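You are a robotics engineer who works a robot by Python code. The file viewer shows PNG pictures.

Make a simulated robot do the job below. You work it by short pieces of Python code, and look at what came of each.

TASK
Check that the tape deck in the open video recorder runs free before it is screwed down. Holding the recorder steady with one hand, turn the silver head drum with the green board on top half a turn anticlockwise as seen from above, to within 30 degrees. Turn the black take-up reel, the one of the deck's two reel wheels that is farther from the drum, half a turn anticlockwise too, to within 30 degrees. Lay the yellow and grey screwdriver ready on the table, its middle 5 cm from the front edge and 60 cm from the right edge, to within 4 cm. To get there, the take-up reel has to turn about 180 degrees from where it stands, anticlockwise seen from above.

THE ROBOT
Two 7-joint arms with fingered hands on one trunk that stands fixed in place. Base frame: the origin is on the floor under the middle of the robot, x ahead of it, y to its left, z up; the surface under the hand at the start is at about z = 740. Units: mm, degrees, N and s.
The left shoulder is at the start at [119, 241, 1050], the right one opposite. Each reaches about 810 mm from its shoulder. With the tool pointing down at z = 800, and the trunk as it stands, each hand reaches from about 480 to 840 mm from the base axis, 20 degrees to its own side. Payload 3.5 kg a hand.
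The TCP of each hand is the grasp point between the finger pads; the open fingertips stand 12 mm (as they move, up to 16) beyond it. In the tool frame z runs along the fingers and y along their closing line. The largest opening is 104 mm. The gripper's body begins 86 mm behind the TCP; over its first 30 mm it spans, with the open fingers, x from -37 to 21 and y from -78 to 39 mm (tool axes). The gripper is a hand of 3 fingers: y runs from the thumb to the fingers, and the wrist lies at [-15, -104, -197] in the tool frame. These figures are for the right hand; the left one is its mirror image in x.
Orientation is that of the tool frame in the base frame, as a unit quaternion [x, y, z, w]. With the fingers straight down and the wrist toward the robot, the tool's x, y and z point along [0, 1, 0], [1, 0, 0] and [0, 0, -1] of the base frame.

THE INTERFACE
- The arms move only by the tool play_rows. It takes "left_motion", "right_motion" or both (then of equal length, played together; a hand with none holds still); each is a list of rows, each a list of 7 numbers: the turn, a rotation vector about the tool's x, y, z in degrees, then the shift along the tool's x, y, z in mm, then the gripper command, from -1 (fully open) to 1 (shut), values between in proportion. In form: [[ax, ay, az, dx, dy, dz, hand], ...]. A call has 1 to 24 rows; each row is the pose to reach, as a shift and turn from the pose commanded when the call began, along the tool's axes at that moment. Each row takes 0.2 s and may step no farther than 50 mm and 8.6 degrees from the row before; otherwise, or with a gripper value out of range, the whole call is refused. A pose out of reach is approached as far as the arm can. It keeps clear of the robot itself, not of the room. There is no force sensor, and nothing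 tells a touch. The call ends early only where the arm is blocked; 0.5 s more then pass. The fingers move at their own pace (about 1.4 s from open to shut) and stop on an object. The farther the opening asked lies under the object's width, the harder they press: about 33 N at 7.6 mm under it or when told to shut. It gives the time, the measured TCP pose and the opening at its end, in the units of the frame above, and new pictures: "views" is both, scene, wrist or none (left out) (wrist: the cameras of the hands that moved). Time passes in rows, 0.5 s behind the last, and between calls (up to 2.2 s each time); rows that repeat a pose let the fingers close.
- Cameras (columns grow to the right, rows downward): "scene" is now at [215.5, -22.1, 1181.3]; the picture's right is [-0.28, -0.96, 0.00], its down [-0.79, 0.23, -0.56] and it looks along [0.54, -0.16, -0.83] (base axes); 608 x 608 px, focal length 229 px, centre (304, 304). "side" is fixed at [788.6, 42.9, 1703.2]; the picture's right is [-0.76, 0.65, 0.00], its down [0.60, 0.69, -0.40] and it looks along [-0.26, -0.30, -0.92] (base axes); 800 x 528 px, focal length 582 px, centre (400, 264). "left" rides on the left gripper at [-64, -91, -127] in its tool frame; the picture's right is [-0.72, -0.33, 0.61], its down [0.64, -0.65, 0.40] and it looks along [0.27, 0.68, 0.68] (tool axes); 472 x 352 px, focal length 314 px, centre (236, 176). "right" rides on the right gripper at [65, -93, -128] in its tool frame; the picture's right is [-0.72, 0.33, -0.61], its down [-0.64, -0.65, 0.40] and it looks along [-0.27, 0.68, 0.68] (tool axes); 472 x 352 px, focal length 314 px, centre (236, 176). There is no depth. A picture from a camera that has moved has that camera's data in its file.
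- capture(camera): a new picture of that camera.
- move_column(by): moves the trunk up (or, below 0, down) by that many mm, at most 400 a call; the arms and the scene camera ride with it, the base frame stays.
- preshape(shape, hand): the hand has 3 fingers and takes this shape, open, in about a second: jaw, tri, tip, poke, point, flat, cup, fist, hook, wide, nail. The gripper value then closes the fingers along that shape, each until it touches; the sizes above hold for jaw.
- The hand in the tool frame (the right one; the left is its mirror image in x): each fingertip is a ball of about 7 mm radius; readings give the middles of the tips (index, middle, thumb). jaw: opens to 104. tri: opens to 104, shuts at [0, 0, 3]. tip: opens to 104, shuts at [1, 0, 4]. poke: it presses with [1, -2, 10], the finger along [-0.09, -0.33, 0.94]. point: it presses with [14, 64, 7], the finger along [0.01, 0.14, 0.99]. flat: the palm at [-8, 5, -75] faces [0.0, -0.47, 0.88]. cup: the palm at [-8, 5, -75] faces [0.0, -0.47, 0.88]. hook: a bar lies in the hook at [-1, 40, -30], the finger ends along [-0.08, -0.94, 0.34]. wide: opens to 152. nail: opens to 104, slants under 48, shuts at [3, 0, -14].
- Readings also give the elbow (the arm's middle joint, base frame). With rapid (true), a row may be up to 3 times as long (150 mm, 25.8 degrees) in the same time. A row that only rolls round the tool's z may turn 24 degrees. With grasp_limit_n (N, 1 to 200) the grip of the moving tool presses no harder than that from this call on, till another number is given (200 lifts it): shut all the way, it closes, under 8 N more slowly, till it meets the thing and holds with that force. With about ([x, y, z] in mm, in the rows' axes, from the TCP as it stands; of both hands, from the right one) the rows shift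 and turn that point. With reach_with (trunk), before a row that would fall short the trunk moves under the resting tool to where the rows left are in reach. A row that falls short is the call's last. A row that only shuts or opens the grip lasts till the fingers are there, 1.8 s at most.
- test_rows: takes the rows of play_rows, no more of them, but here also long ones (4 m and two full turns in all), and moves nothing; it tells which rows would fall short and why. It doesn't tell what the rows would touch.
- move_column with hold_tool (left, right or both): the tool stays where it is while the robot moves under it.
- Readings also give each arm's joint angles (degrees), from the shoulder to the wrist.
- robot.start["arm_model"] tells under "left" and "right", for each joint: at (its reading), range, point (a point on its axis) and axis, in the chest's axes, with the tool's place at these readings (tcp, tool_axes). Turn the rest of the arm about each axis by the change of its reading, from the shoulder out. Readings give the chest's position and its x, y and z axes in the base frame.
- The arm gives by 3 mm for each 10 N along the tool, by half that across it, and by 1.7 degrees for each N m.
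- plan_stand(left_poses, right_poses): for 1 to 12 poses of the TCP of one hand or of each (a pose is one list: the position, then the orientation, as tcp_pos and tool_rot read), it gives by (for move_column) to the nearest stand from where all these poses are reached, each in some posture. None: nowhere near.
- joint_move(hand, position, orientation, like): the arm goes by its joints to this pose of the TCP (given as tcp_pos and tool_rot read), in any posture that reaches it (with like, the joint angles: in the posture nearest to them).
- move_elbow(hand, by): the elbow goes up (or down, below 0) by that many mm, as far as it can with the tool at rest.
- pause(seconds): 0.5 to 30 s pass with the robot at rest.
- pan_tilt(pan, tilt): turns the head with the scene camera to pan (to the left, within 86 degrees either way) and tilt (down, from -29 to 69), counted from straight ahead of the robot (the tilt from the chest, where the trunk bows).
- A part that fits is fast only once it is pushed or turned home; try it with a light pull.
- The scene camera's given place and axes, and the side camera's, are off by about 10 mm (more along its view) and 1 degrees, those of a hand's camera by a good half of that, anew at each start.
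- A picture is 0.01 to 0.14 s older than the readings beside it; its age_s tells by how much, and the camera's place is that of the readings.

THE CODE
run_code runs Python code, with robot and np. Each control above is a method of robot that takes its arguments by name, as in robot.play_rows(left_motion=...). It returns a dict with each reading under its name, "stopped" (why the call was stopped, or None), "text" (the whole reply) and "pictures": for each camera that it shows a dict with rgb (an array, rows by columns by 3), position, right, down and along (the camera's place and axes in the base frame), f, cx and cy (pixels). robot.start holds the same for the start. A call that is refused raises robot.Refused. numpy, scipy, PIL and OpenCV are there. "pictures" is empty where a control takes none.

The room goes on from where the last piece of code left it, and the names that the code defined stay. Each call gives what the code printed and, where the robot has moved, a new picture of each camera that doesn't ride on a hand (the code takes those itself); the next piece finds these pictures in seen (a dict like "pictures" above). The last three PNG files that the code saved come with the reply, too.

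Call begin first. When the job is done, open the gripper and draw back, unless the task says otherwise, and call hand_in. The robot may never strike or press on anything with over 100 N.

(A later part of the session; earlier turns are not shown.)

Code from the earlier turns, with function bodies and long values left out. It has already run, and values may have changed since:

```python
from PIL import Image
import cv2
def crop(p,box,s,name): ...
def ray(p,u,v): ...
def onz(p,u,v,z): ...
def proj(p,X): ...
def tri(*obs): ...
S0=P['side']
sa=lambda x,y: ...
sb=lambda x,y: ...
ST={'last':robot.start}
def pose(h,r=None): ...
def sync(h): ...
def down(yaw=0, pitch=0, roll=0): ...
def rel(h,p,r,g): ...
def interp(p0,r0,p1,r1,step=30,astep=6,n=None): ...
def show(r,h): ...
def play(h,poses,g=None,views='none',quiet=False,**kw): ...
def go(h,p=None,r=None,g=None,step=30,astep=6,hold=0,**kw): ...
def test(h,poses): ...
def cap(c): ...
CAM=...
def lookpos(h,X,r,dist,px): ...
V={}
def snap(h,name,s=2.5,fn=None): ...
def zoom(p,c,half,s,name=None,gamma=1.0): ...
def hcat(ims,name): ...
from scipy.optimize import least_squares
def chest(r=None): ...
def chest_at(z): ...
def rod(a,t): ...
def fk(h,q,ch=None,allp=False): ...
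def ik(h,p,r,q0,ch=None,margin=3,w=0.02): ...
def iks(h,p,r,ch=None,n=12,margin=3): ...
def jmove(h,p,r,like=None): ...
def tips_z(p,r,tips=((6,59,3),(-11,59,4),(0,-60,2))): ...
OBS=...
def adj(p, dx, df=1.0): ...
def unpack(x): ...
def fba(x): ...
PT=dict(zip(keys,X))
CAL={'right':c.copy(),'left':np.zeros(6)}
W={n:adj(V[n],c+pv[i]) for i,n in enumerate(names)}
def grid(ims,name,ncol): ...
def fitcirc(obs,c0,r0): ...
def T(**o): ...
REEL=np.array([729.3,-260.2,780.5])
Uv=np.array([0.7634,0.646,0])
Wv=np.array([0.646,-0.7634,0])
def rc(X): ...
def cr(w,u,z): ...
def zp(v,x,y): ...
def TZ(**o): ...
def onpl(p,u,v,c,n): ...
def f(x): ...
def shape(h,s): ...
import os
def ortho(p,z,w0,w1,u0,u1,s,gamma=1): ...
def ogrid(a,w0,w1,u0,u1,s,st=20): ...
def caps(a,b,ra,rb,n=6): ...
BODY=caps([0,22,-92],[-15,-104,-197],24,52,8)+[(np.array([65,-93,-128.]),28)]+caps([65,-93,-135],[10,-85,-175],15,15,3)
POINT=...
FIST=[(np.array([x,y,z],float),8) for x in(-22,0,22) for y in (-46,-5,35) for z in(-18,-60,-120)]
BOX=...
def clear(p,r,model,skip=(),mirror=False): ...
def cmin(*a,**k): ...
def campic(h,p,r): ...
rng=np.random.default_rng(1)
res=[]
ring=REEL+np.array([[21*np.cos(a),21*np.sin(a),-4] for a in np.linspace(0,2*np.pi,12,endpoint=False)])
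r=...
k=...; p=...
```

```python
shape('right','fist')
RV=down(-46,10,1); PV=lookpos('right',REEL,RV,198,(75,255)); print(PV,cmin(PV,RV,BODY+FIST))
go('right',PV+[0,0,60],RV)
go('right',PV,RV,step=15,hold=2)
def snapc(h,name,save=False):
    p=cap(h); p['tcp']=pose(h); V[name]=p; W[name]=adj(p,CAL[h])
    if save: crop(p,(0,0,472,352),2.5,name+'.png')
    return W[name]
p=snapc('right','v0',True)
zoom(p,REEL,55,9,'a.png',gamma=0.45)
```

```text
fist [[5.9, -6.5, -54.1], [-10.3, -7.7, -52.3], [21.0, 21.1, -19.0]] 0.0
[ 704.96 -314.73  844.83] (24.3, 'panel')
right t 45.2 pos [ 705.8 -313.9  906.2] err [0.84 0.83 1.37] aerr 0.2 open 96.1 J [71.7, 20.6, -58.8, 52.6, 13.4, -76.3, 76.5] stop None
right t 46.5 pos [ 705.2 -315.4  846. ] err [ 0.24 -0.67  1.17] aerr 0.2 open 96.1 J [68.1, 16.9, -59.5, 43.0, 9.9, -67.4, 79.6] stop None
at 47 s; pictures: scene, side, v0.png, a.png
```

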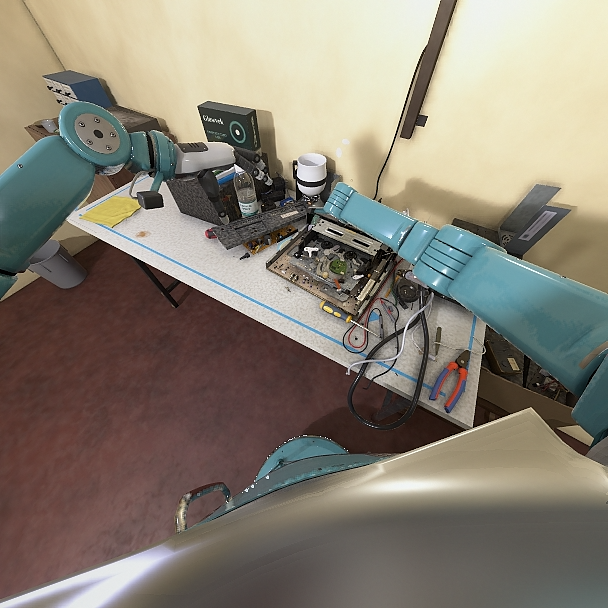

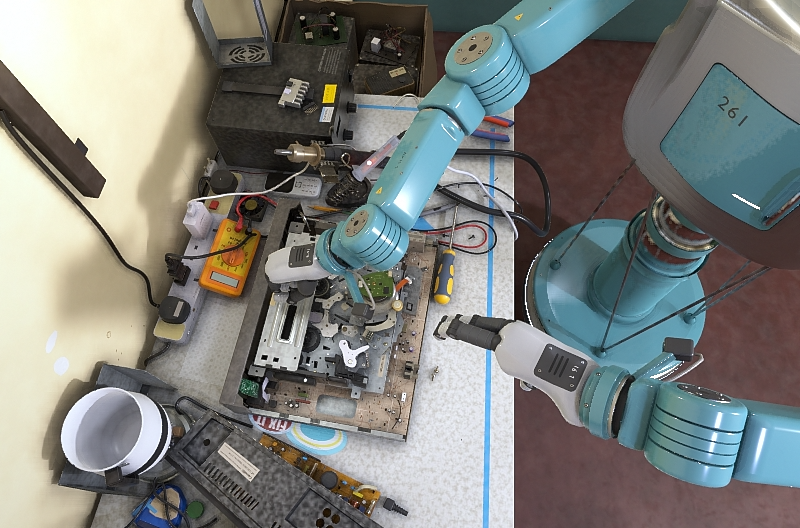

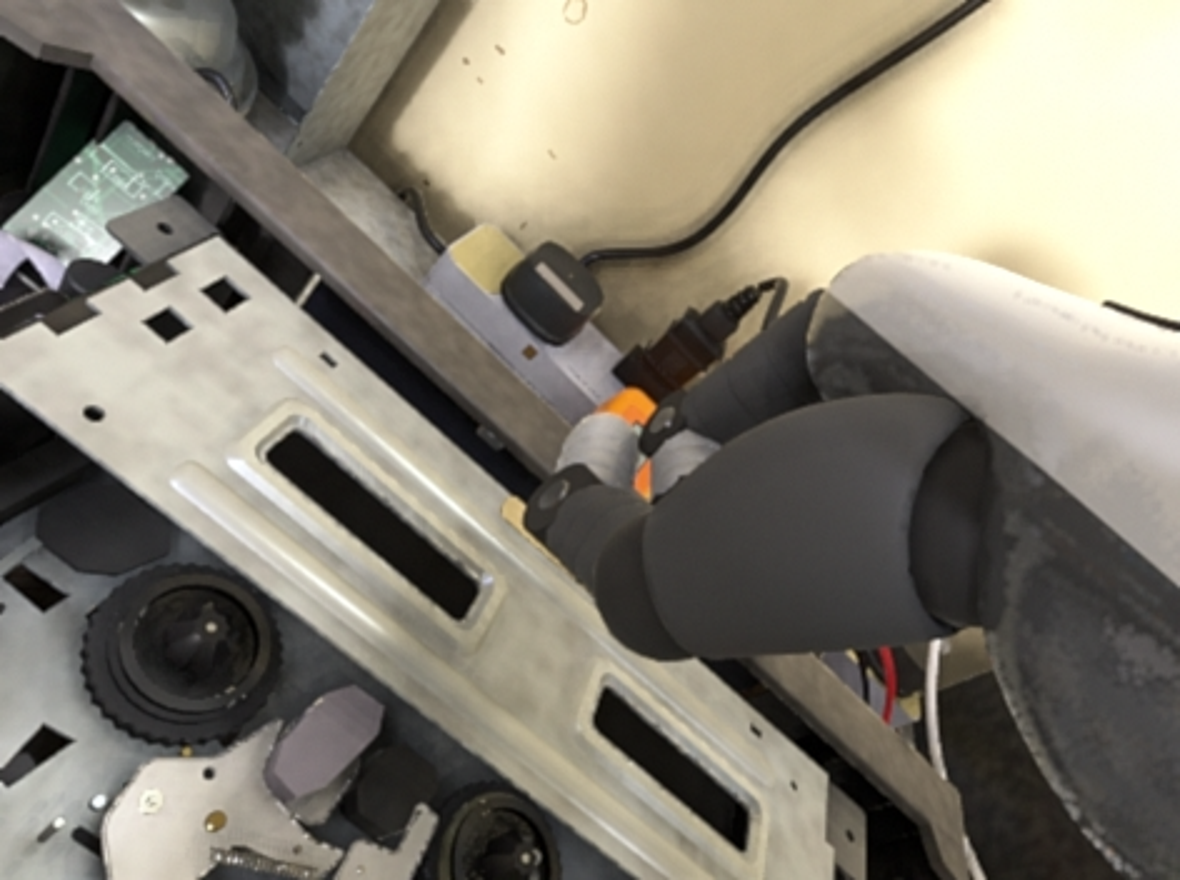

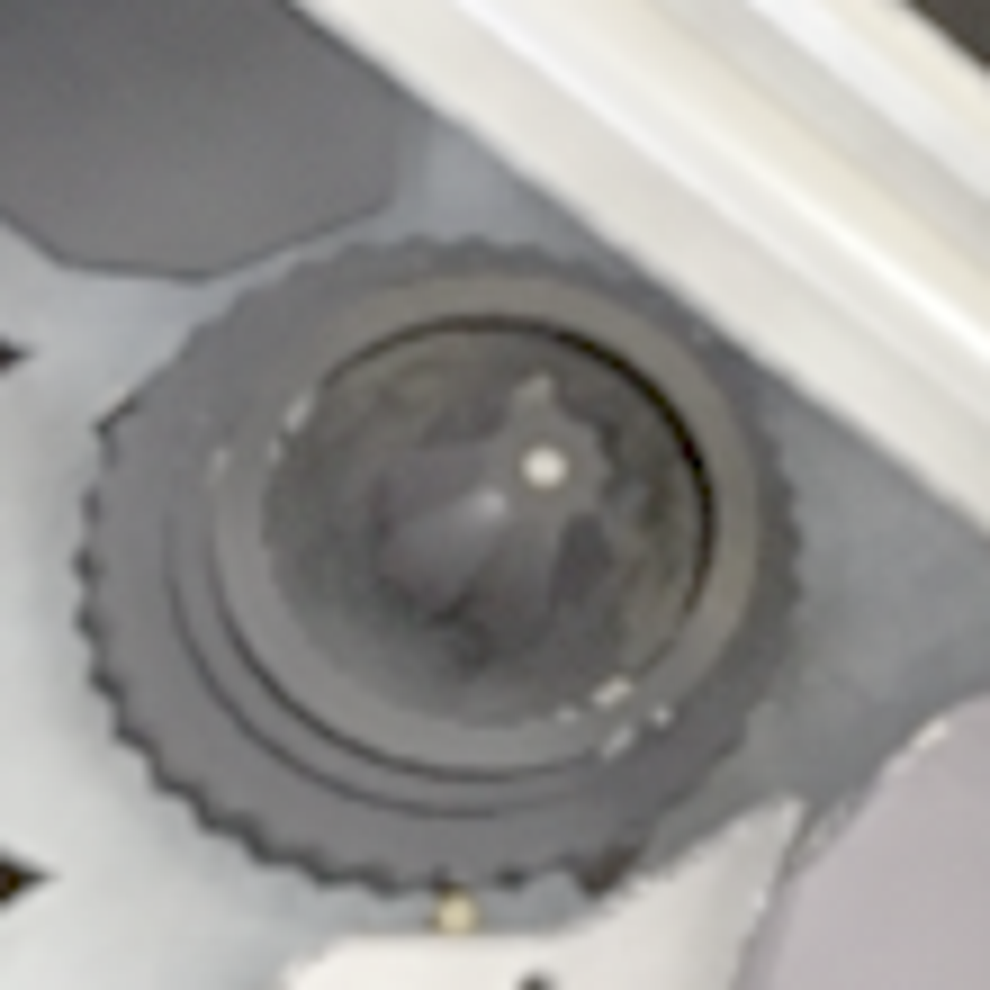

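```python
def orthof(p,z,half=25,s=8,c=None):
    c=REEL if c is None else c
    ww,uu=np.meshgrid(np.arange(half,-half,-1/s),np.arange(half,-half,-1/s),indexing='ij')
    zz=z(np.hypot(ww,uu)) if callable(z) else np.full_like(ww,z)
    X=np.array([c[0],c[1],0])+ww[...,None]*Wv+uu[...,None]*Uv+zz[...,None]*np.array([0,0,1.])-p['position']
    d=X@p['along']; mx=p['cx']+p['f']*(X@p['right'])/d-0.5; my=p['cy']+p['f']*(X@p['down'])/d-0.5
    return cv2.remap(p['rgb'].astype(np.float32),mx.astype(np.float32),my.astype(np.float32),cv2.INTER_CUBIC)
OFFS=[(0,0,0),(4,0,0),(4,4,1),(0,4,0),(-4,3,1),(-4,-2,0)]
def viewset(tag):
    out=[]
    for i,o in enumerate(OFFS):
        go('right',PV+o,RV,hold=1,quiet=True); out.append(snapc('right',f'{tag}_{i}'))
    return out
def stack(ps,z=780,ref=None):
    ims=[orthof(p,z) for p in ps]; g=lambda a:cv2.GaussianBlur(np.sqrt(np.clip(a.mean(2),0,120)),(0,0),2)
    ref=ims[0] if ref is None else ref; acc=[]
    for im in ims:
        Mx=np.eye(2,3,dtype=np.float32)
        sh,_=cv2.phaseCorrelate(g(ref),g(im),cv2.createHanningWindow(ref.shape[:2],cv2.CV_32F)); Mx[:,2]=sh
        try: _,Mx=cv2.findTransformECC(g(ref),g(im),Mx,cv2.MOTION_TRANSLATION,(3,60,1e-5))
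        except Exception as e: print('ecc fail')
        acc.append(cv2.warpAffine(im,Mx,im.shape[1::-1],flags=cv2.INTER_LINEAR|cv2.WARP_INVERSE_MAP,borderMode=cv2.BORDER_REFLECT))
    return np.mean(acc,0)
def stretch(a,lo=5,hi=75,s=2): return Image.fromarray((np.clip((a-lo)/(hi-lo),0,1)*255).astype(np.uint8)).resize((int(a.shape[1]*s),int(a.shape[0]*s)),Image.BICUBIC)
REF=viewset('ref'); SREF=stack(REF)
hcat([stretch(SREF),stretch(orthof(W['r6'],780))],'a.png')
```

```text
at 50 s; pictures: scene, side, a.png
```

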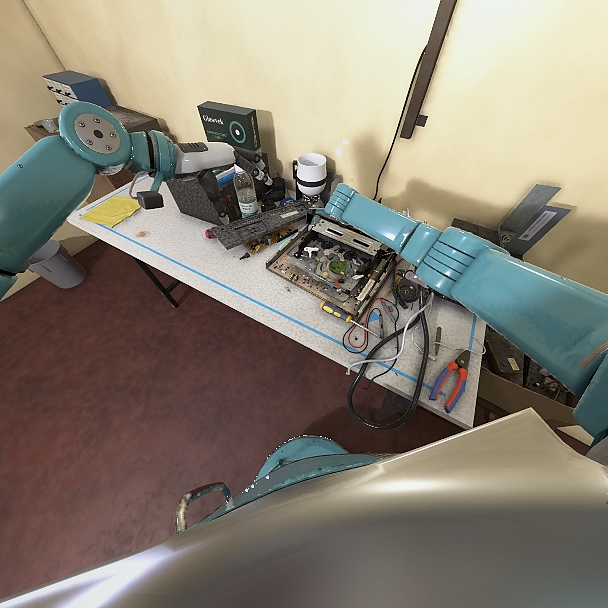

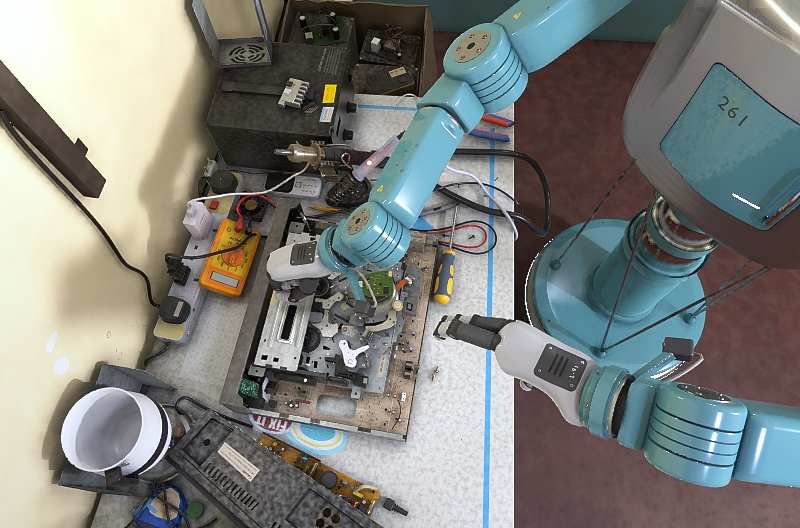

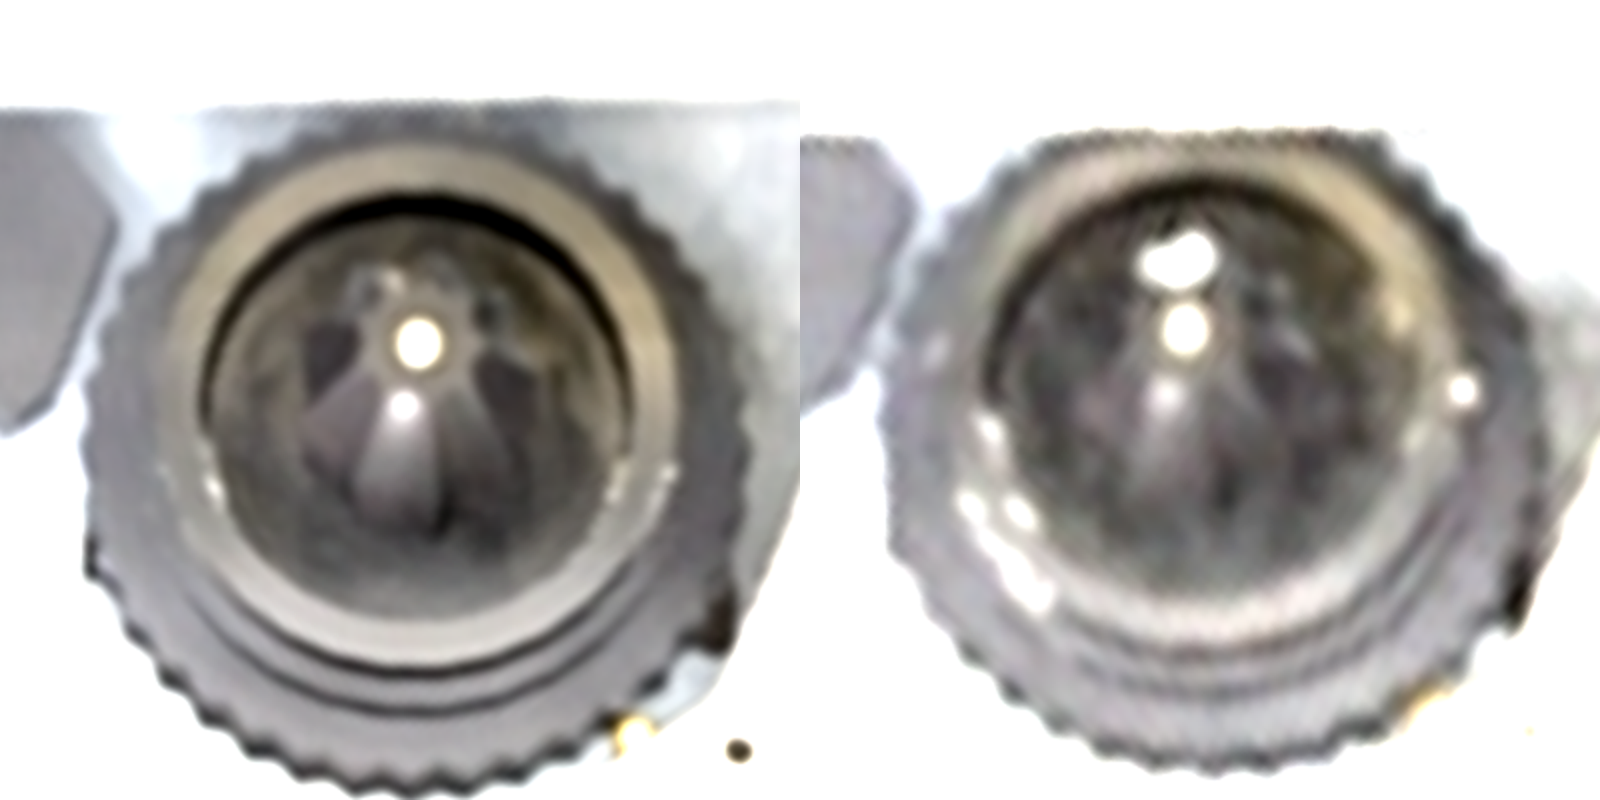

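```python
go('right',PV+[-40,30,90],RV)
TIP=np.array([14.3,65.5,-1.3])
YW=np.degrees(np.arctan2(Wv[1],Wv[0]));print(YW)
def tippose(X,r): return np.array(X)-r.apply(TIP)
def reeltip(a,Rr=13.5,dz=0): return cr(Rr*np.cos(np.radians(a)),Rr*np.sin(np.radians(a)),787.5+dz)
res=[]
for yaw in range(-50,61,15):
  for pit in range(-30,41,10):
    for rol in range(-40,41,10):
        r=down(yaw,pit,rol)
        c=min(cmin(tippose(reeltip(a),r),r,BODY+POINT[1:],skip=('pink',)) for a in (135,160,180,200,225))
        res.append((c,yaw,pit,rol))
res.sort(key=lambda a:-a[0][0])
for c,yaw,pit,rol in res[:25]:
    r=down(yaw,pit,rol); out=[]
    for z in (1056,1130,1204):
        q,er=ik('right',tippose(reeltip(180),r),r,np.array([68,25,-60,50,15,-67,60.]),chest_at(z)); out.append((round(er),int(q[3]),int(fk('right',q,chest_at(z),True)[2][3][2])))
    fd=r.apply([0.01,0.2,0.98])
    print(c,yaw,pit,rol,'finger dir w,u',round(fd@Wv,2),round(fd@Uv,2),out)
print('left')
for z in (1000,1056,1130):
  for yaw,pit,rol in [(40,0,-30),(40,0,-45),(40,15,-35),(40,-15,-40),(40,0,-55)]:
    r=down(yaw,pit,rol); o=iks('left',cr(-140,127.5,761),r,chest_at(z),n=5)
    print(z,yaw,pit,rol,rc(cr(-140,127.5,761)+r.apply([15,-104,-197])),[(round(m),q.round().tolist(),e.round().tolist()) for m,q,e in o[:1]])
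```

```text
right t 51.1 pos [ 664.8 -283.6  935.4] err [-0.16  1.13  0.57] aerr 0.3 open 96.1 J [68.8, 25.8, -58.2, 73.3, 13.4, -90.7, 80.3] stop None
-49.76162307275964
(11.0, 'purple') 40 -30 -40 finger dir w,u 0.62 -0.21 [(0, 77, 986), (0, 62, 1035), (0, 34, 1086)]
(10.1, 'drum') 40 -20 -40 finger dir w,u 0.62 -0.07 [(0, 87, 977), (0, 73, 1029), (0, 51, 1078)]
(9.9, 'drum') 25 -30 -40 finger dir w,u 0.55 -0.36 [(0, 71, 986), (0, 54, 1034), (2, 11, 1106)]
(8.7, 'bar') 40 -30 -30 finger dir w,u 0.48 -0.26 [(0, 68, 986), (0, 51, 1037), (6, 11, 1113)]
(8.4, 'bar') 40 -20 -30 finger dir w,u 0.48 -0.11 [(0, 79, 974), (0, 65, 1025), (0, 40, 1078)]
(8.1, 'bar') 10 -30 -40 finger dir w,u 0.43 -0.49 [(0, 61, 988), (0, 40, 1040), (18, 11, 1108)]
(7.7, 'bar') 40 -10 -30 finger dir w,u 0.48 0.05 [(0, 88, 965), (0, 74, 1020), (0, 52, 1070)]
(7.1, 'bar') 25 -30 -30 finger dir w,u 0.4 -0.37 [(0, 64, 987), (0, 46, 1039), (12, 11, 1114)]
(5.6, 'bar') 40 -30 -20 finger dir w,u 0.32 -0.29 [(0, 56, 989), (0, 34, 1049), (21, 11, 1118)]
(5.5, 'bar') 40 -20 -20 finger dir w,u 0.33 -0.13 [(0, 70, 971), (0, 54, 1024), (2, 12, 1109)]
(5.5, 'bar') 55 -30 -40 finger dir w,u 0.65 -0.04 [(0, 79, 985), (0, 65, 1036), (0, 40, 1084)]
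(5.5, 'bar') 55 -30 -30 finger dir w,u 0.53 -0.12 [(0, 68, 984), (0, 52, 1035), (4, 11, 1112)]
(5.4, 'bar') 40 -10 -20 finger dir w,u 0.33 0.04 [(0, 80, 958), (0, 65, 1011), (0, 39, 1066)]
(5.0, 'bar') -5 -30 -40 finger dir w,u 0.29 -0.59 [(0, 45, 996), (7, 11, 1070), (36, 11, 1111)]
(4.9, 'bar') 10 -30 -30 finger dir w,u 0.29 -0.46 [(0, 56, 990), (0, 34, 1048), (21, 11, 1115)]
(4.8, 'bar') 55 -30 -20 finger dir w,u 0.39 -0.2 [(0, 55, 990), (0, 31, 1052), (23, 11, 1118)]
(4.5, 'drum') 25 -20 -30 finger dir w,u 0.44 -0.23 [(0, 78, 973), (0, 64, 1024), (0, 38, 1079)]
(4.4, 'bar') 25 -20 -20 finger dir w,u 0.28 -0.21 [(0, 72, 971), (0, 57, 1024), (0, 22, 1095)]
(4.2, 'drum') 40 -10 -40 finger dir w,u 0.62 0.06 [(0, 94, 970), (0, 81, 1026), (0, 60, 1078)]
(4.0, 'bar') -5 -20 -30 finger dir w,u 0.27 -0.42 [(0, 66, 974), (0, 48, 1028), (10, 11, 1107)]
(3.8, 'bar') 25 -30 -20 finger dir w,u 0.24 -0.36 [(0, 55, 989), (0, 33, 1051), (22, 11, 1119)]
(3.5, 'bar') 55 -30 -10 finger dir w,u 0.23 -0.26 [(0, 34, 1010), (14, 11, 1083), (42, 11, 1121)]
(2.9, 'bar') 10 -20 -20 finger dir w,u 0.22 -0.27 [(0, 71, 970), (0, 56, 1023), (0, 16, 1103)]
(2.5, 'lever') -5 -20 -40 finger dir w,u 0.39 -0.49 [(0, 64, 975), (0, 44, 1029), (15, 11, 1101)]
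(2.3, 'bar') 40 -30 -10 finger dir w,u 0.16 -0.31 [(0, 41, 1000), (8, 11, 1083), (36, 11, 1121)]
left
1000 40 0 -30 [-251.94   23.97  924.11] [(17, [94.0, -6.0, -78.0, 57.0, 26.0, -76.0, 116.0], [427.0, 179.0, 920.0])]
1000 40 0 -45 [-290.36   24.13  889.69] [(24, [87.0, 1.0, -77.0, 71.0, 14.0, -70.0, 130.0], [421.0, 220.0, 885.0])]
1000 40 15 -35 [-265.88  -11.97  881.65] [(17, [86.0, -6.0, -76.0, 64.0, 1.0, -79.0, 119.0], [413.0, 180.0, 879.0])]
1000 40 -15 -40 [-278.4    64.19  924.37] [(25, [101.0, 2.0, -90.0, 63.0, 47.0, -61.0, 130.0], [438.0, 222.0, 949.0])]
1000 40 0 -55 [-310.43   24.22  861.71] [(10, [58.0, -13.0, -34.0, 75.0, -21.0, -59.0, 102.0], [337.0, 158.0, 779.0])]
1056 40 0 -30 [-251.94   23.97  924.11] [(11, [88.0, -12.0, -83.0, 41.0, 27.0, -63.0, 116.0], [396.0, 150.0, 965.0])]
1056 40 0 -45 [-290.36   24.13  889.69] [(18, [73.0, -5.0, -65.0, 57.0, 0.0, -60.0, 122.0], [376.0, 188.0, 899.0])]
1056 40 15 -35 [-265.88  -11.97  881.65] [(9, [72.0, -14.0, -62.0, 48.0, -16.0, -65.0, 114.0], [364.0, 145.0, 900.0])]
1056 40 -15 -40 [-278.4    64.19  924.37] [(19, [88.0, -4.0, -83.0, 48.0, 39.0, -55.0, 122.0], [405.0, 193.0, 962.0])]
1056 40 0 -55 [-310.43   24.22  861.71] [(19, [65.0, -4.0, -56.0, 61.0, -13.0, -52.0, 126.0], [353.0, 195.0, 864.0])]
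1130 40 0 -30 [-251.94   23.97  924.11] []
1130 40 0 -45 [-290.36   24.13  889.69] []
1130 40 15 -35 [-265.88  -11.97  881.65] []
1130 40 -15 -40 [-278.4    64.19  924.37] []
1130 40 0 -55 [-310.43   24.22  861.71] [(5, [65.0, -18.0, -51.0, 20.0, 147.0, 27.0, -37.0], [327.0, 127.0, 972.0])]
at 51 s; pictures: scene, side
```

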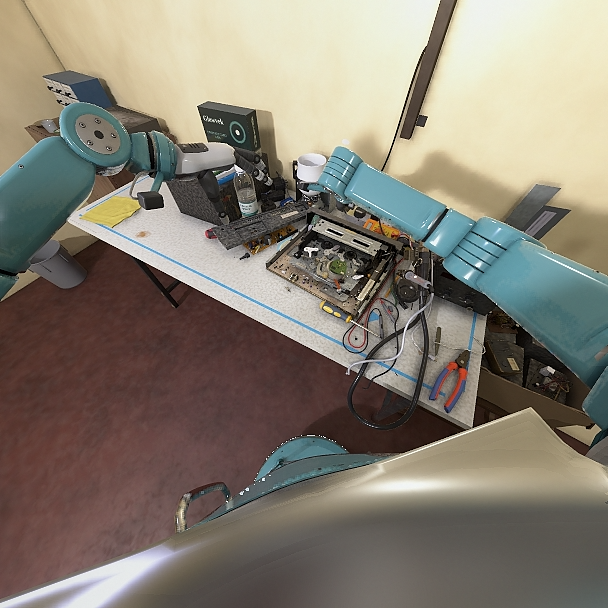

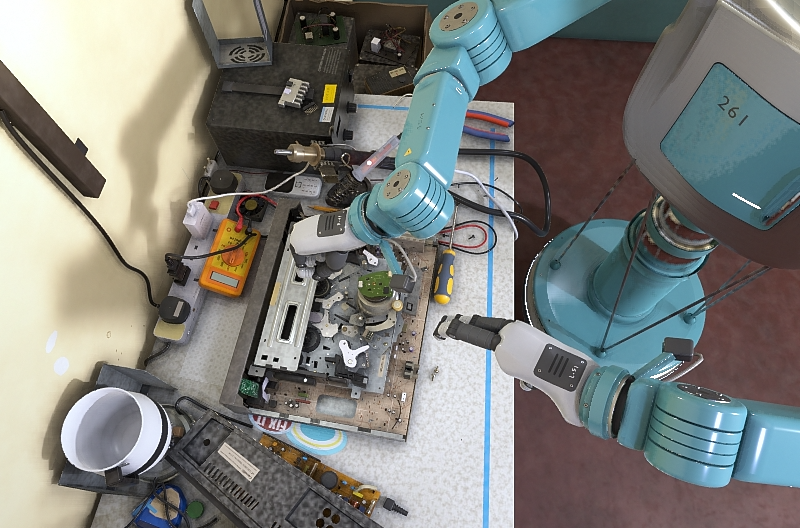

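```python
pr,rr=np.array([620,-250,950.]),down(20,-10,-10)
pl,rl=np.array([640,20,930.]),down(0,10,-20)
for h,p,r in (('right',pr,rr),('left',pl,rl)):
    for z in (1204,1056):
        q,e=ik(h,p,r,np.array(ST['last'][h+'_joint angles']),chest_at(z)); print(h,z,q.round(),round(e,1),fk(h,q,chest_at(z),True)[2][3])
print(test('right',[(pr,rr)])); print(test('left',[(pl,rl)]))
```

```text
right 1204 [ 72.  34. -54.  79.  50. -80.  10.] 0.0 [ 310.54 -389.67 1102.88]
right 1056 [  91.   36.  -44.   92.   57. -104.   14.] 0.0 [ 371.23 -401.83 1002.89]
left 1204 [ 57.  12. -47.  82.  21. -63.  53.] 0.0 [ 304.81  283.64 1020.13]
left 1056 [ 83.  19. -52. 101.  35. -84.  66.] 0.0 [394.68 318.06 950.94]
every row is in reach
right fingertips at the last pose, as now bent (base frame): [[619.0, -233.0, 1006.0], [623.0, -249.0, 1009.0], [632.0, -222.0, 963.0]]
every row is in reach
left fingertips at the last pose, as now bent (base frame): [[697.0, 14.0, 940.0], [699.0, 30.0, 934.0], [582.0, 20.0, 919.0]]
at 51 s; pictures: scene, side
```

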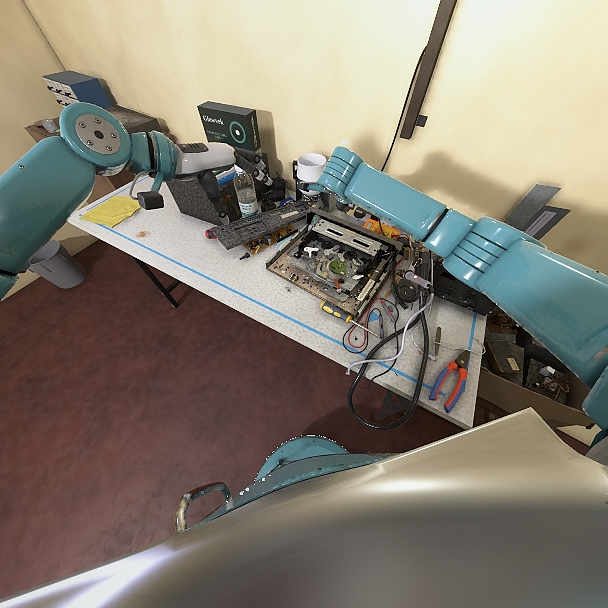

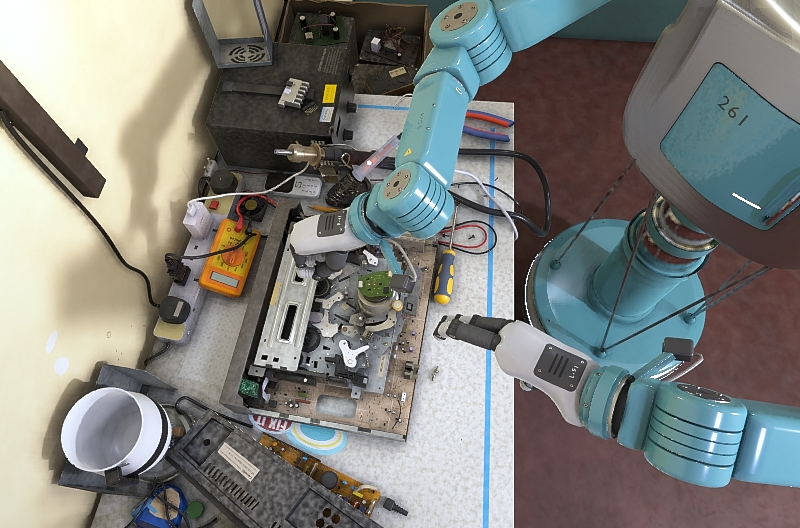

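```python
go('right',pr,rr)
r=down(-40,5,0); p=np.array([650,-20,900.]); print(test('left',[(p,r)]))
go('left',p,r,hold=2); snapc('left','l1',True)
r=down(0,0,-15); p=np.array([680,-10,870.]); print(test('left',[(p,r)]))
go('left',p,r,hold=2); snapc('left','l2',True)
```

```text
right t 53.9 pos [ 620.7 -249.9  950.5] err [0.7 0.1 0.5] aerr 0.4 open 96.1 J [74.3, 35.3, -59.1, 78.3, 52.9, -77.8, 11.3] stop None
every row is in reach
left fingertips at the last pose, as now bent (base frame): [[690.0, -61.0, 903.0], [702.0, -49.0, 902.0], [604.0, 18.0, 894.0]]
left t 55.7 pos [648.5 -18.3 903. ] err [-1.5  1.7  3. ] aerr 0.3 open 103.5 J [79.7, 7.8, -79.5, 55.9, 64.1, -45.1, 10.2] stop None
every row is in reach
left fingertips at the last pose, as now bent (base frame): [[737.0, -16.0, 870.0], [738.0, 0.0, 864.0], [620.0, -10.0, 869.0]]
left t 57.8 pos [676.4  -9.9 871.6] err [-3.6  0.1  1.6] aerr 0.2 open 103.5 J [76.7, 1.2, -77.2, 43.7, 47.9, -47.7, 54.9] stop None
at 58 s; pictures: scene, side, l1.png, l2.png
```

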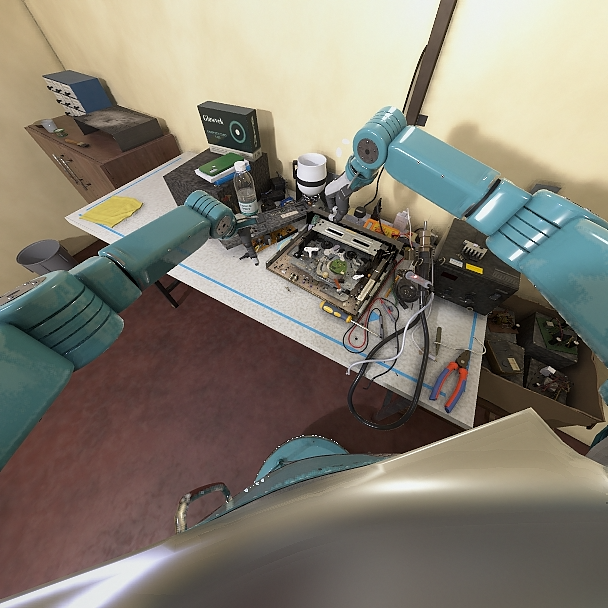

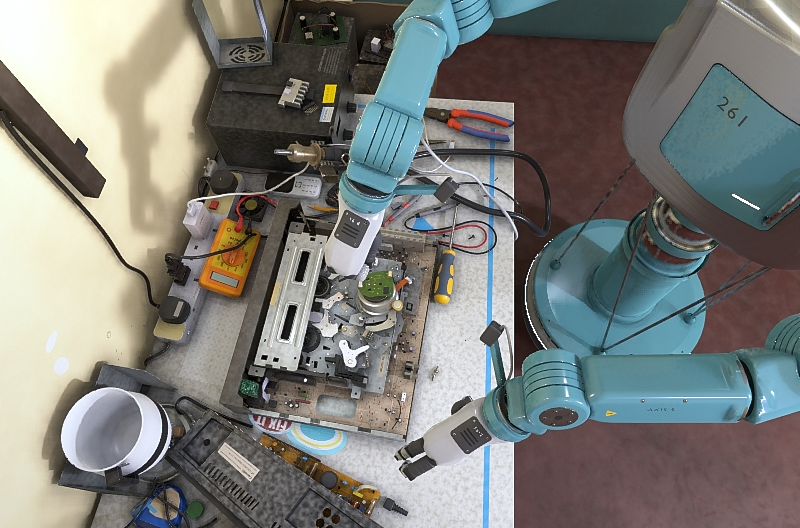

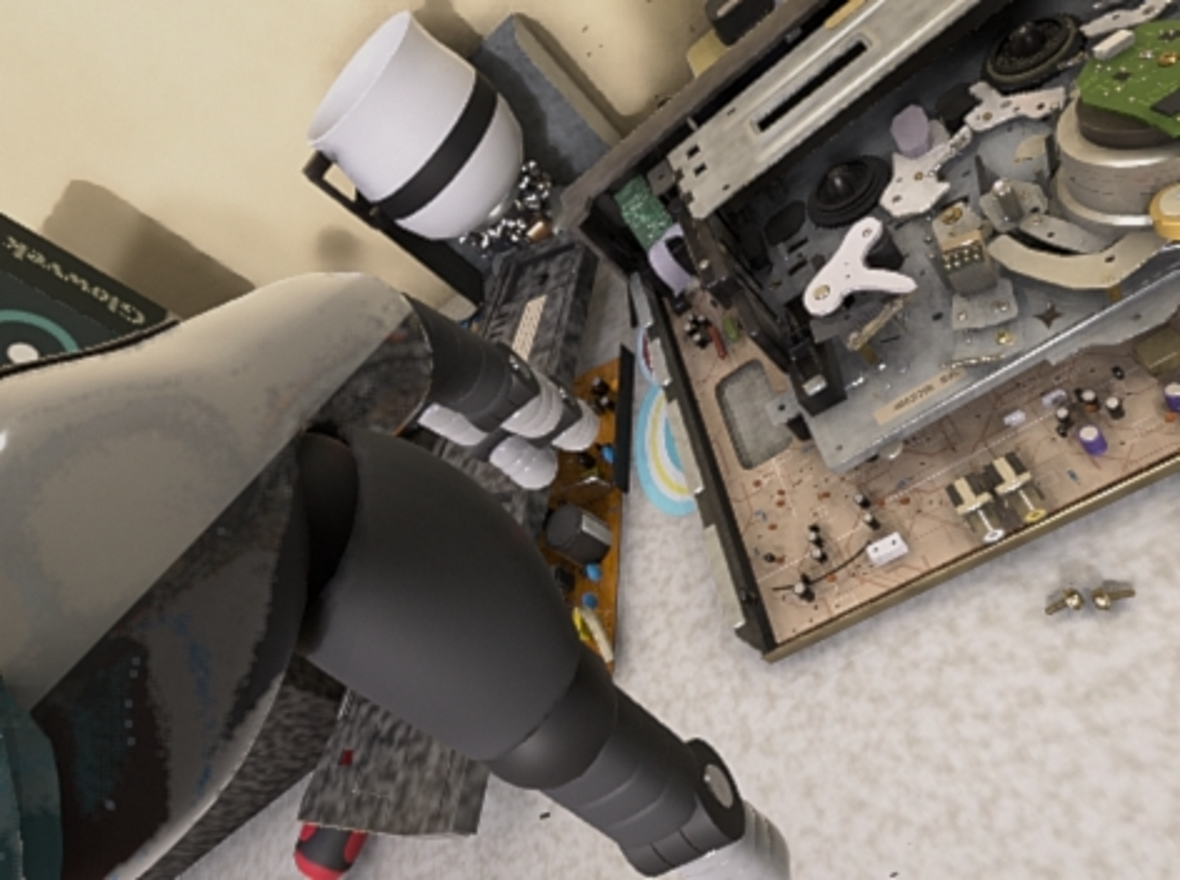

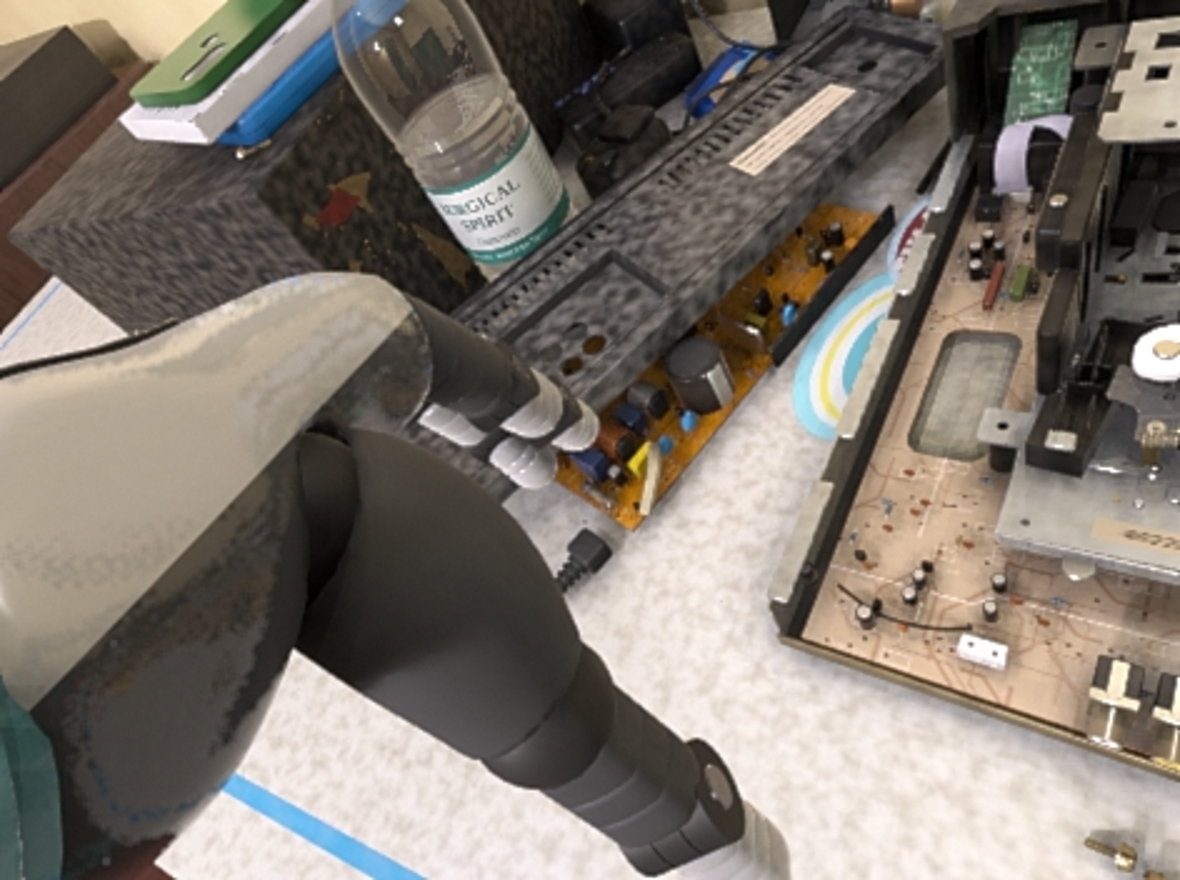

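```python
for k,uv in dict(A=(822,293),B=(867,233),H=(1003,338),star=(1049,315),O=(1123,258),P=(925,175),G=(953,214),barE=(695,187),drumC=(1168,58)).items(): OBS[k]['l1']=uv
OBS['A']['l2']=(1167,348); OBS['barE']['l2']=(1168,125)
OBS['barE']['v0']=(93,413); OBS['P']['v0']=(216,821)
OBS['rtip']=dict(v0=(211,627),l1=(838,172),r3=((128+272/7)*2.5,(106+132/7)*2.5),r4=((117+241/7)*2.5,(57+132/7)*2.5),r7=((180+282/7)*2.5,(93+180/7)*2.5))
OBS['dhole']=dict(l2=(1025,522),r9=(319,342),r5=(70,554),r7=(260,95),l1=(831,443))
OBS['cap']=dict(l2=(866,610),r9=(162,246),r8=(446,124),l1=(802,592))
OBS['wc2']=dict(l2=(982,650),r9=(177,347),r7=(146,70),r8=(405,148),l1=(888,547))
OBS['gscrew']=dict(l2=(1058,201),r5=(226,280),r4=(183,45),r6=(281,41),l1=(704,265))
OBS['thole']=dict(l2=(1003,427),r5=(84,452),r6=(60,207),l1=(781,409))
OBS['screw1']=dict(l1=(1074,600),l2=(1124,857),r9=(28,503),r8=(270,134))
V['side0']=S0
sd=lambda x,y:((220+x/4)*2.5,(180+y/4)*2.5)
for k,uv in dict(A=(521,725),B=(497,654),drumC=(617,415),roller=(709,497),barE=(300,712),barF=(403,252),G=(497,597),H=(661,656),I=(774,611),P=(427,581),chip=(665,438),dhole=(640,832),gscrew=(341,800),thole=(543,854),wc2=(735,867),cap=(718,961),J=(604,319)).items(): OBS[k]['side0']=sd(*uv)
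def runBA():
    global PT,CAL
    names=sorted({v for o in OBS.values() for v in o}); keys=list(OBS)
    camof=lambda n:2 if n.startswith('side') else (1 if n.startswith('l') else 0)
    X0=np.array([PT[k] if k in PT else tri(*[(V[v],x/2.5,y/2.5) for v,(x,y) in OBS[k].items()])[0] for k in keys])
    N=len(names)
    def un(x): return x[:18].reshape(3,6),x[18:18+6*N].reshape(-1,6),x[18+6*N:].reshape(-1,3)
    def f(x):
        c,pv,X=un(x); cams={n:adj(V[n],c[camof(n)]+pv[i]) for i,n in enumerate(names)}
        res=[(proj(cams[v],X[j])-np.array(uv)/2.5)/0.5 for j,k in enumerate(keys) for v,uv in OBS[k].items()]
        return np.r_[np.concatenate(res),(c/np.array([[6,6,6,.7,.7,.7]]*2+[[10,10,20,1,1,1]])).ravel(),(pv/np.array([.5,.5,.5,.12,.12,.12])).ravel()]
    s=least_squares(f,np.r_[CAL['right'],CAL['left'],CAL.get('side',np.zeros(6)),np.zeros(6*N),X0.ravel()],loss='soft_l1')
    c,pv,X=un(s.x); CAL['right'],CAL['left'],CAL['side']=c.copy()
    for i,n in enumerate(names): W[n]=adj(V[n],c[camof(n)]+pv[i])
    PT.update(dict(zip(keys,X)))
    e=s.fun[:-18-6*N].reshape(-1,2)*.5; lab=[(k,v) for k in keys for v in OBS[k]]
    print(c,'rms',np.sqrt((e**2).mean()),[(l,ee.round(1)) for l,ee in zip(lab,e) if np.linalg.norm(ee)>1.5])
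runBA()
for k in ['rtip','drumC','barE','cap','screw1','dhole']: print(k,PT[k],rc(PT[k]))
for nm,o in {'tab end outer':dict(l2=(818,481),l1=(705,530),r9=(279,179)),'tab end inner':dict(l2=(836,483),l1=(717,523),r9=(288,192)),'tab start outer':dict(l2=(770,600),l1=(737,625),r9=(134,150)),'tab start inner':dict(l2=(786,603),l1=(749,618),r9=(138,166)),'tab2 inner':dict(l2=(853,438),l1=(704,487),r9=(342,207)),'pcb corner':dict(l2=(801,637),l1=(776,645),r9=(111,206)),'table speck':dict(l1=(546,816),r_point=(38*1.25,35*1.25))}.items():
    x,e=T(**o); print(nm,rc(x),e)
```

```text
[[ -0.29  -2.95  -5.11  -0.53  -0.34  -0.15]
 [ -5.44  -0.74 -13.75   0.39  -0.07  -0.2 ]
 [  0.18   7.02   3.52   0.29  -0.13  -0.26]] rms 0.937016512415917 [(('barE', 'l1'), array([12.5,  0.3])), (('O', 'l1'), array([-5.4,  7. ])), (('P', 'r8'), array([-2.8, -1.3])), (('P', 'l1'), array([-2. ,  0.2])), (('dhole', 'l1'), array([3.5, 2. ])), (('cap', 'l2'), array([-0.7,  1.8])), (('cap', 'r9'), array([0.8, 1.3]))]
rtip [ 729.01 -260.18  787.42] [ -0.2   -0.21 787.42]
drumC [ 592.45 -251.81  814.06] [-94.81 -99.05 814.06]
barE [ 764.6  -234.35  817.14] [  3.06  43.65 817.14]
cap [697.11 -65.11 753.78] [-169.73  101.46  753.78]
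screw1 [605.77 -86.72 740.64] [-212.23   17.76  740.64]
dhole [ 690.31 -122.45  771.15] [-130.34   59.22  771.15]
tab end outer [-131.08  127.67  770.53] [0.8, 0.3, 0.9]
tab end inner [-129.86  121.6   770.26] [0.3, 0.7, 0.5]
tab start outer [-179.43  127.56  769.89] [1.4, 1.2, 0.3]
tab start inner [-178.54  122.19  768.85] [1.3, 1.2, 0.2]
tab2 inner [-106.84  123.01  766.93] [0.1, 0.3, 0.2]
pcb corner [-182.07  122.17  746.27] [0.3, 0.6, 0.2]
table speck [-204.58  259.84  741.89] [0.0, 0.0]
at 58 s; pictures: none, as the robot has not moved
```

```python
for k,v in [('barE','l1'),('O','l1'),('dhole','l1'),('P','r8')]: OBS[k].pop(v)
runBA()
for k in ['rtip','drumC','barE','cap','screw1','dhole']: print(k,PT[k],rc(PT[k]))
go('left',pl,rl)
r=robot.move_column(by=-148,hold_tool='both'); ST['last']=r; print(r['text'])
```

```text
[[ -0.17  -3.23  -5.35  -0.56  -0.34  -0.16]
 [ -4.66  -1.84 -14.93   0.27  -0.31  -0.09]
 [ -0.02   7.1    3.36   0.3   -0.12  -0.26]] rms 0.3435576755336504 [(('P', 'l1'), array([-1.8,  0.2])), (('cap', 'l2'), array([-0.7,  1.7]))]
rtip [ 728.92 -260.05  787.85] [ -0.36  -0.19 787.85]
drumC [ 592.49 -251.74  814.4 ] [-94.83 -98.98 814.4 ]
barE [ 764.66 -234.32  817.26] [  3.09  43.71 817.26]
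cap [697.24 -65.   754.31] [-169.72  101.62  754.31]
screw1 [605.73 -86.71 741.09] [-212.27   17.74  741.09]
dhole [ 690.33 -122.39  771.26] [-130.37   59.28  771.26]
left t 59.0 pos [640.3  22.7 932.4] err [0.3 2.7 2.4] aerr 0.1 open 103.5 J [74.6, 21.9, -77.3, 82.6, 32.5, -52.9, 75.7] stop None
t: 62.0
left_tcp_pos: [639.2, 22.6, 933.0]
left_tool_rot: [0.704, 0.684, -0.063, 0.184]
left_opening: 103.5
left_shape: jaw
left_fingertips: [[-6.1, 57.0, 2.7], [10.7, 59.5, 4.1], [0.3, -59.6, 2.2]]
left_joint angles: [94.6, 25.9, -68.1, 101.4, 44.0, -75.2, 76.3]
left_elbow: [399.5, 349.6, 1010.6]
right_tcp_pos: [620.3, -250.6, 952.1]
right_tool_rot: [0.563, 0.817, -0.119, 0.021]
right_opening: 96.1
right_shape: fist
right_fingertips: [[5.9, -5.2, -58.5], [-10.2, -7.1, -58.1], [18.8, 18.6, -19.6]]
right_joint angles: [95.2, 39.5, -52.2, 92.0, 62.0, -98.9, 16.4]
right_elbow: [366.5, -417.6, 1025.2]
trunk travel left (down, up): [-152.0, 602.0]
chest position: [99.5, -1.1, 1058.8]
chest axes: [[0.9616, 0.0, -0.2744], [0.0, 1.0, 0.0], [0.2744, 0.0, 0.9616]]
head pan, tilt: [-16.2, 55.7]
at 62 s; pictures: scene, side
```

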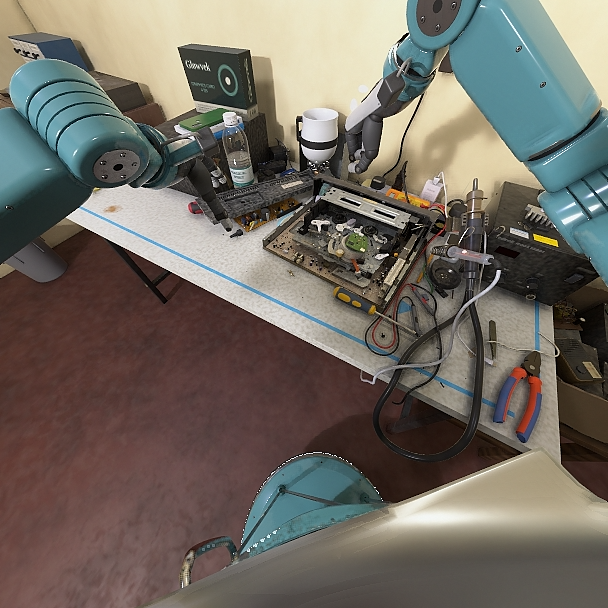

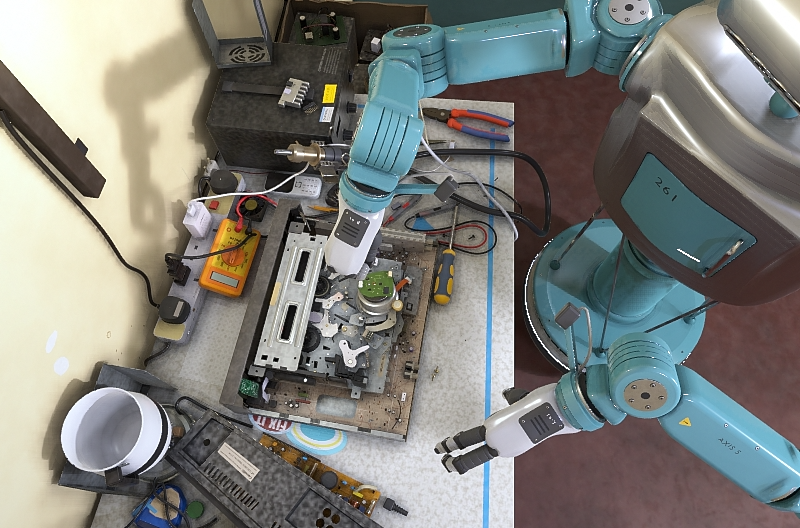

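```python
r=robot.move_elbow(hand='right',by=110); ST['last']=r; show(r,'right'); print(r['right_elbow'])
RH=down(YW+90,-5,-38)
PH=cr(-138,125,763)
print(test('left',[(PH+[0,0,70],RH),(PH,RH)]))
go('left',PH+[0,0,110]-Wv*20,RH,g=0.3)
go('left',PH+[0,0,50],RH,g=0.3,hold=3,step=20); print(ST['last']['left_fingertips'],ST['last']['left_elbow'])
snapc('left','l3',True)
```

```text
right t 63.6 pos [ 618.4 -250.4  951.4] err [-1.6 -0.4  1.4] aerr 0.2 open 96.1 J [126.3, 45.5, -98.8, 91.9, 84.7, -74.6, 23.7] stop None
[338.8, -436.2, 1130.6]
every row is in reach
left fingertips at the last pose, as now bent (base frame): [[783.0, -39.0, 761.0], [775.0, -29.0, 750.0], [691.0, -110.0, 769.0]]
left t 65.6 pos [721.7 -56.8 874.4] err [-0.96  2.03  1.4 ] aerr 0.2 open 36.4 J [88.9, -0.3, -66.6, 67.5, 24.6, -78.3, 115.0] stop None
left t 67.1 pos [734.  -71.9 815.4] err [-1.58  2.2   2.4 ] aerr 0.1 open 36.4 J [90.7, -3.7, -80.4, 55.7, 29.5, -65.8, 122.1] stop None
[[-6.3, 25.3, 3.9], [10.9, 25.4, 2.6], [0.0, -26.5, 2.6]] [408.0, 193.6, 978.1]
at 67 s; pictures: scene, side, l3.png
```

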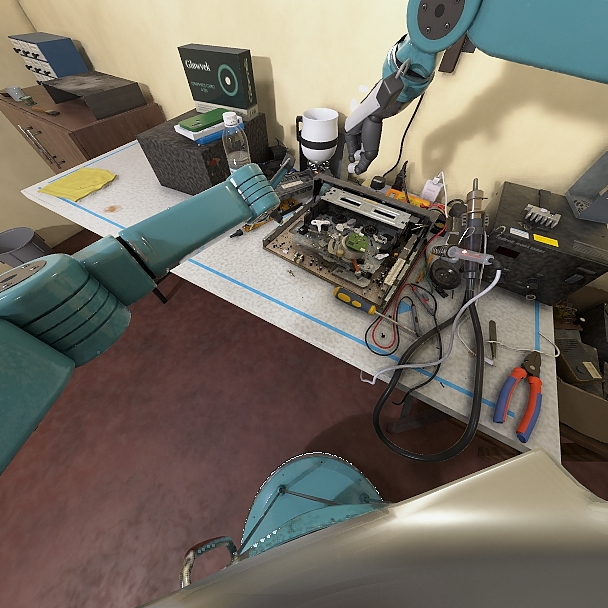

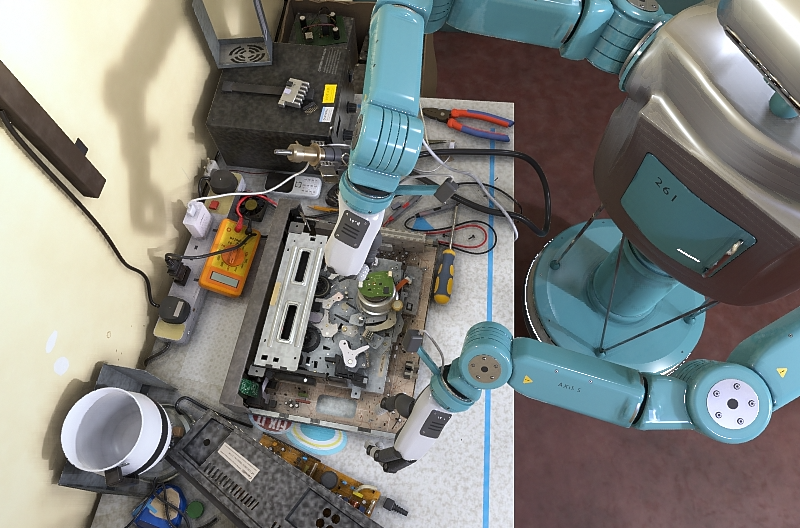

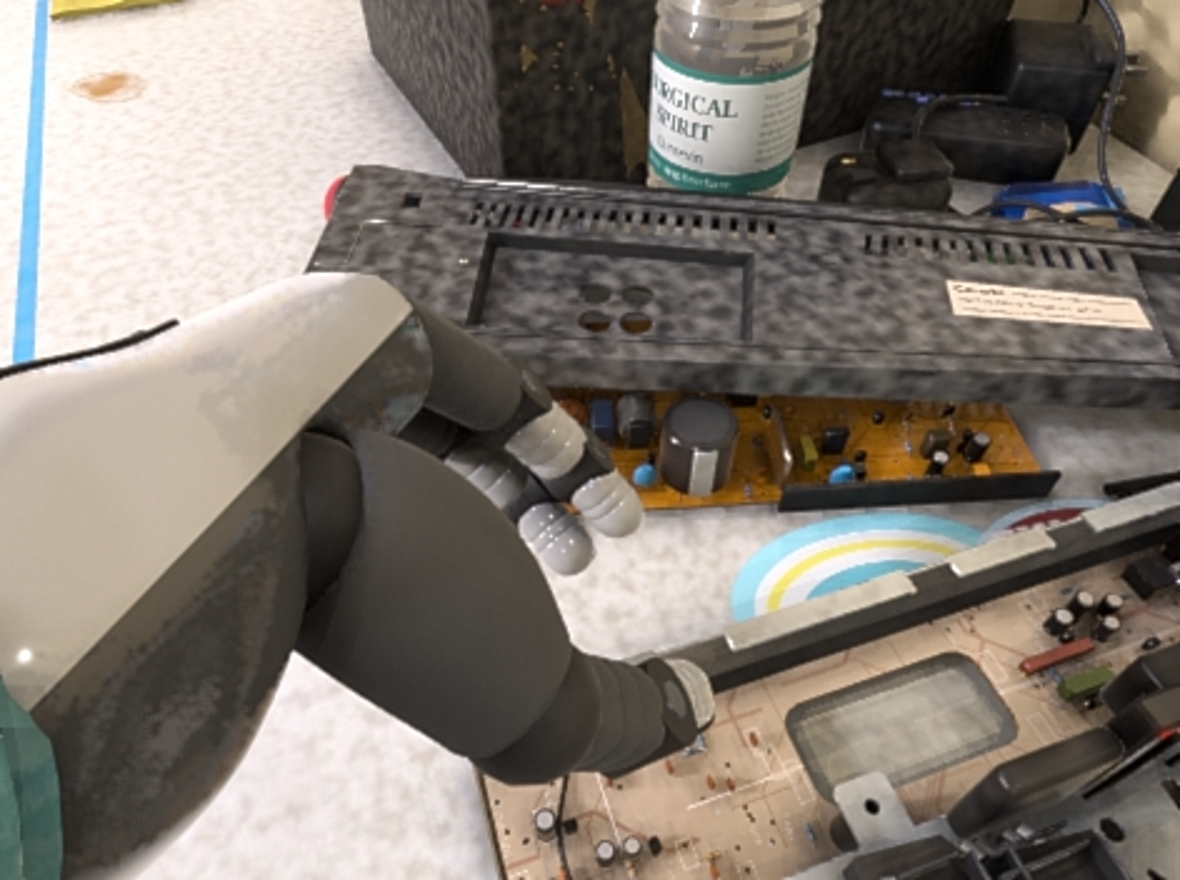

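```python
def tipsw(h):
    p,r=pose(h); return p+r.apply(np.array(ST['last'][h+'_fingertips']))
print([proj(W['l3'],x)*2.5 for x in tipsw('left')])
go('left',PH+[0,0,20],RH,g=0.5,hold=2,step=10)
go('left',PH+[0,0,1],RH,g=0.5,hold=2,step=5)
print([rc(x) for x in tipsw('left')], ST['last']['left_fingertips'])
snapc('left','l4',True)
```

```text
[array([616.36, 503.05]), array([565.19, 542.26]), array([676.03, 692.86])]
left t 68.2 pos [733.3 -72.5 785.6] err [-2.28  1.6   2.6 ] aerr 0.3 open 24.7 J [90.0, -3.9, -85.5, 53.8, 30.3, -62.0, 125.6] stop None
left t 69.5 pos [734.9 -71.1 765.8] err [-0.68  3.    1.8 ] aerr 0.2 open 25.2 J [88.0, -5.3, -85.8, 50.2, 28.8, -59.3, 125.6] stop None
[array([-133.71,  146.24,  765.01]), array([-147.26,  145.66,  754.74]), array([-138.98,  104.7 ,  765.22])] [[-6.1, 19.8, 3.6], [10.9, 20.1, 3.4], [0.1, -21.6, 3.0]]
at 70 s; pictures: scene, side, l4.png
```

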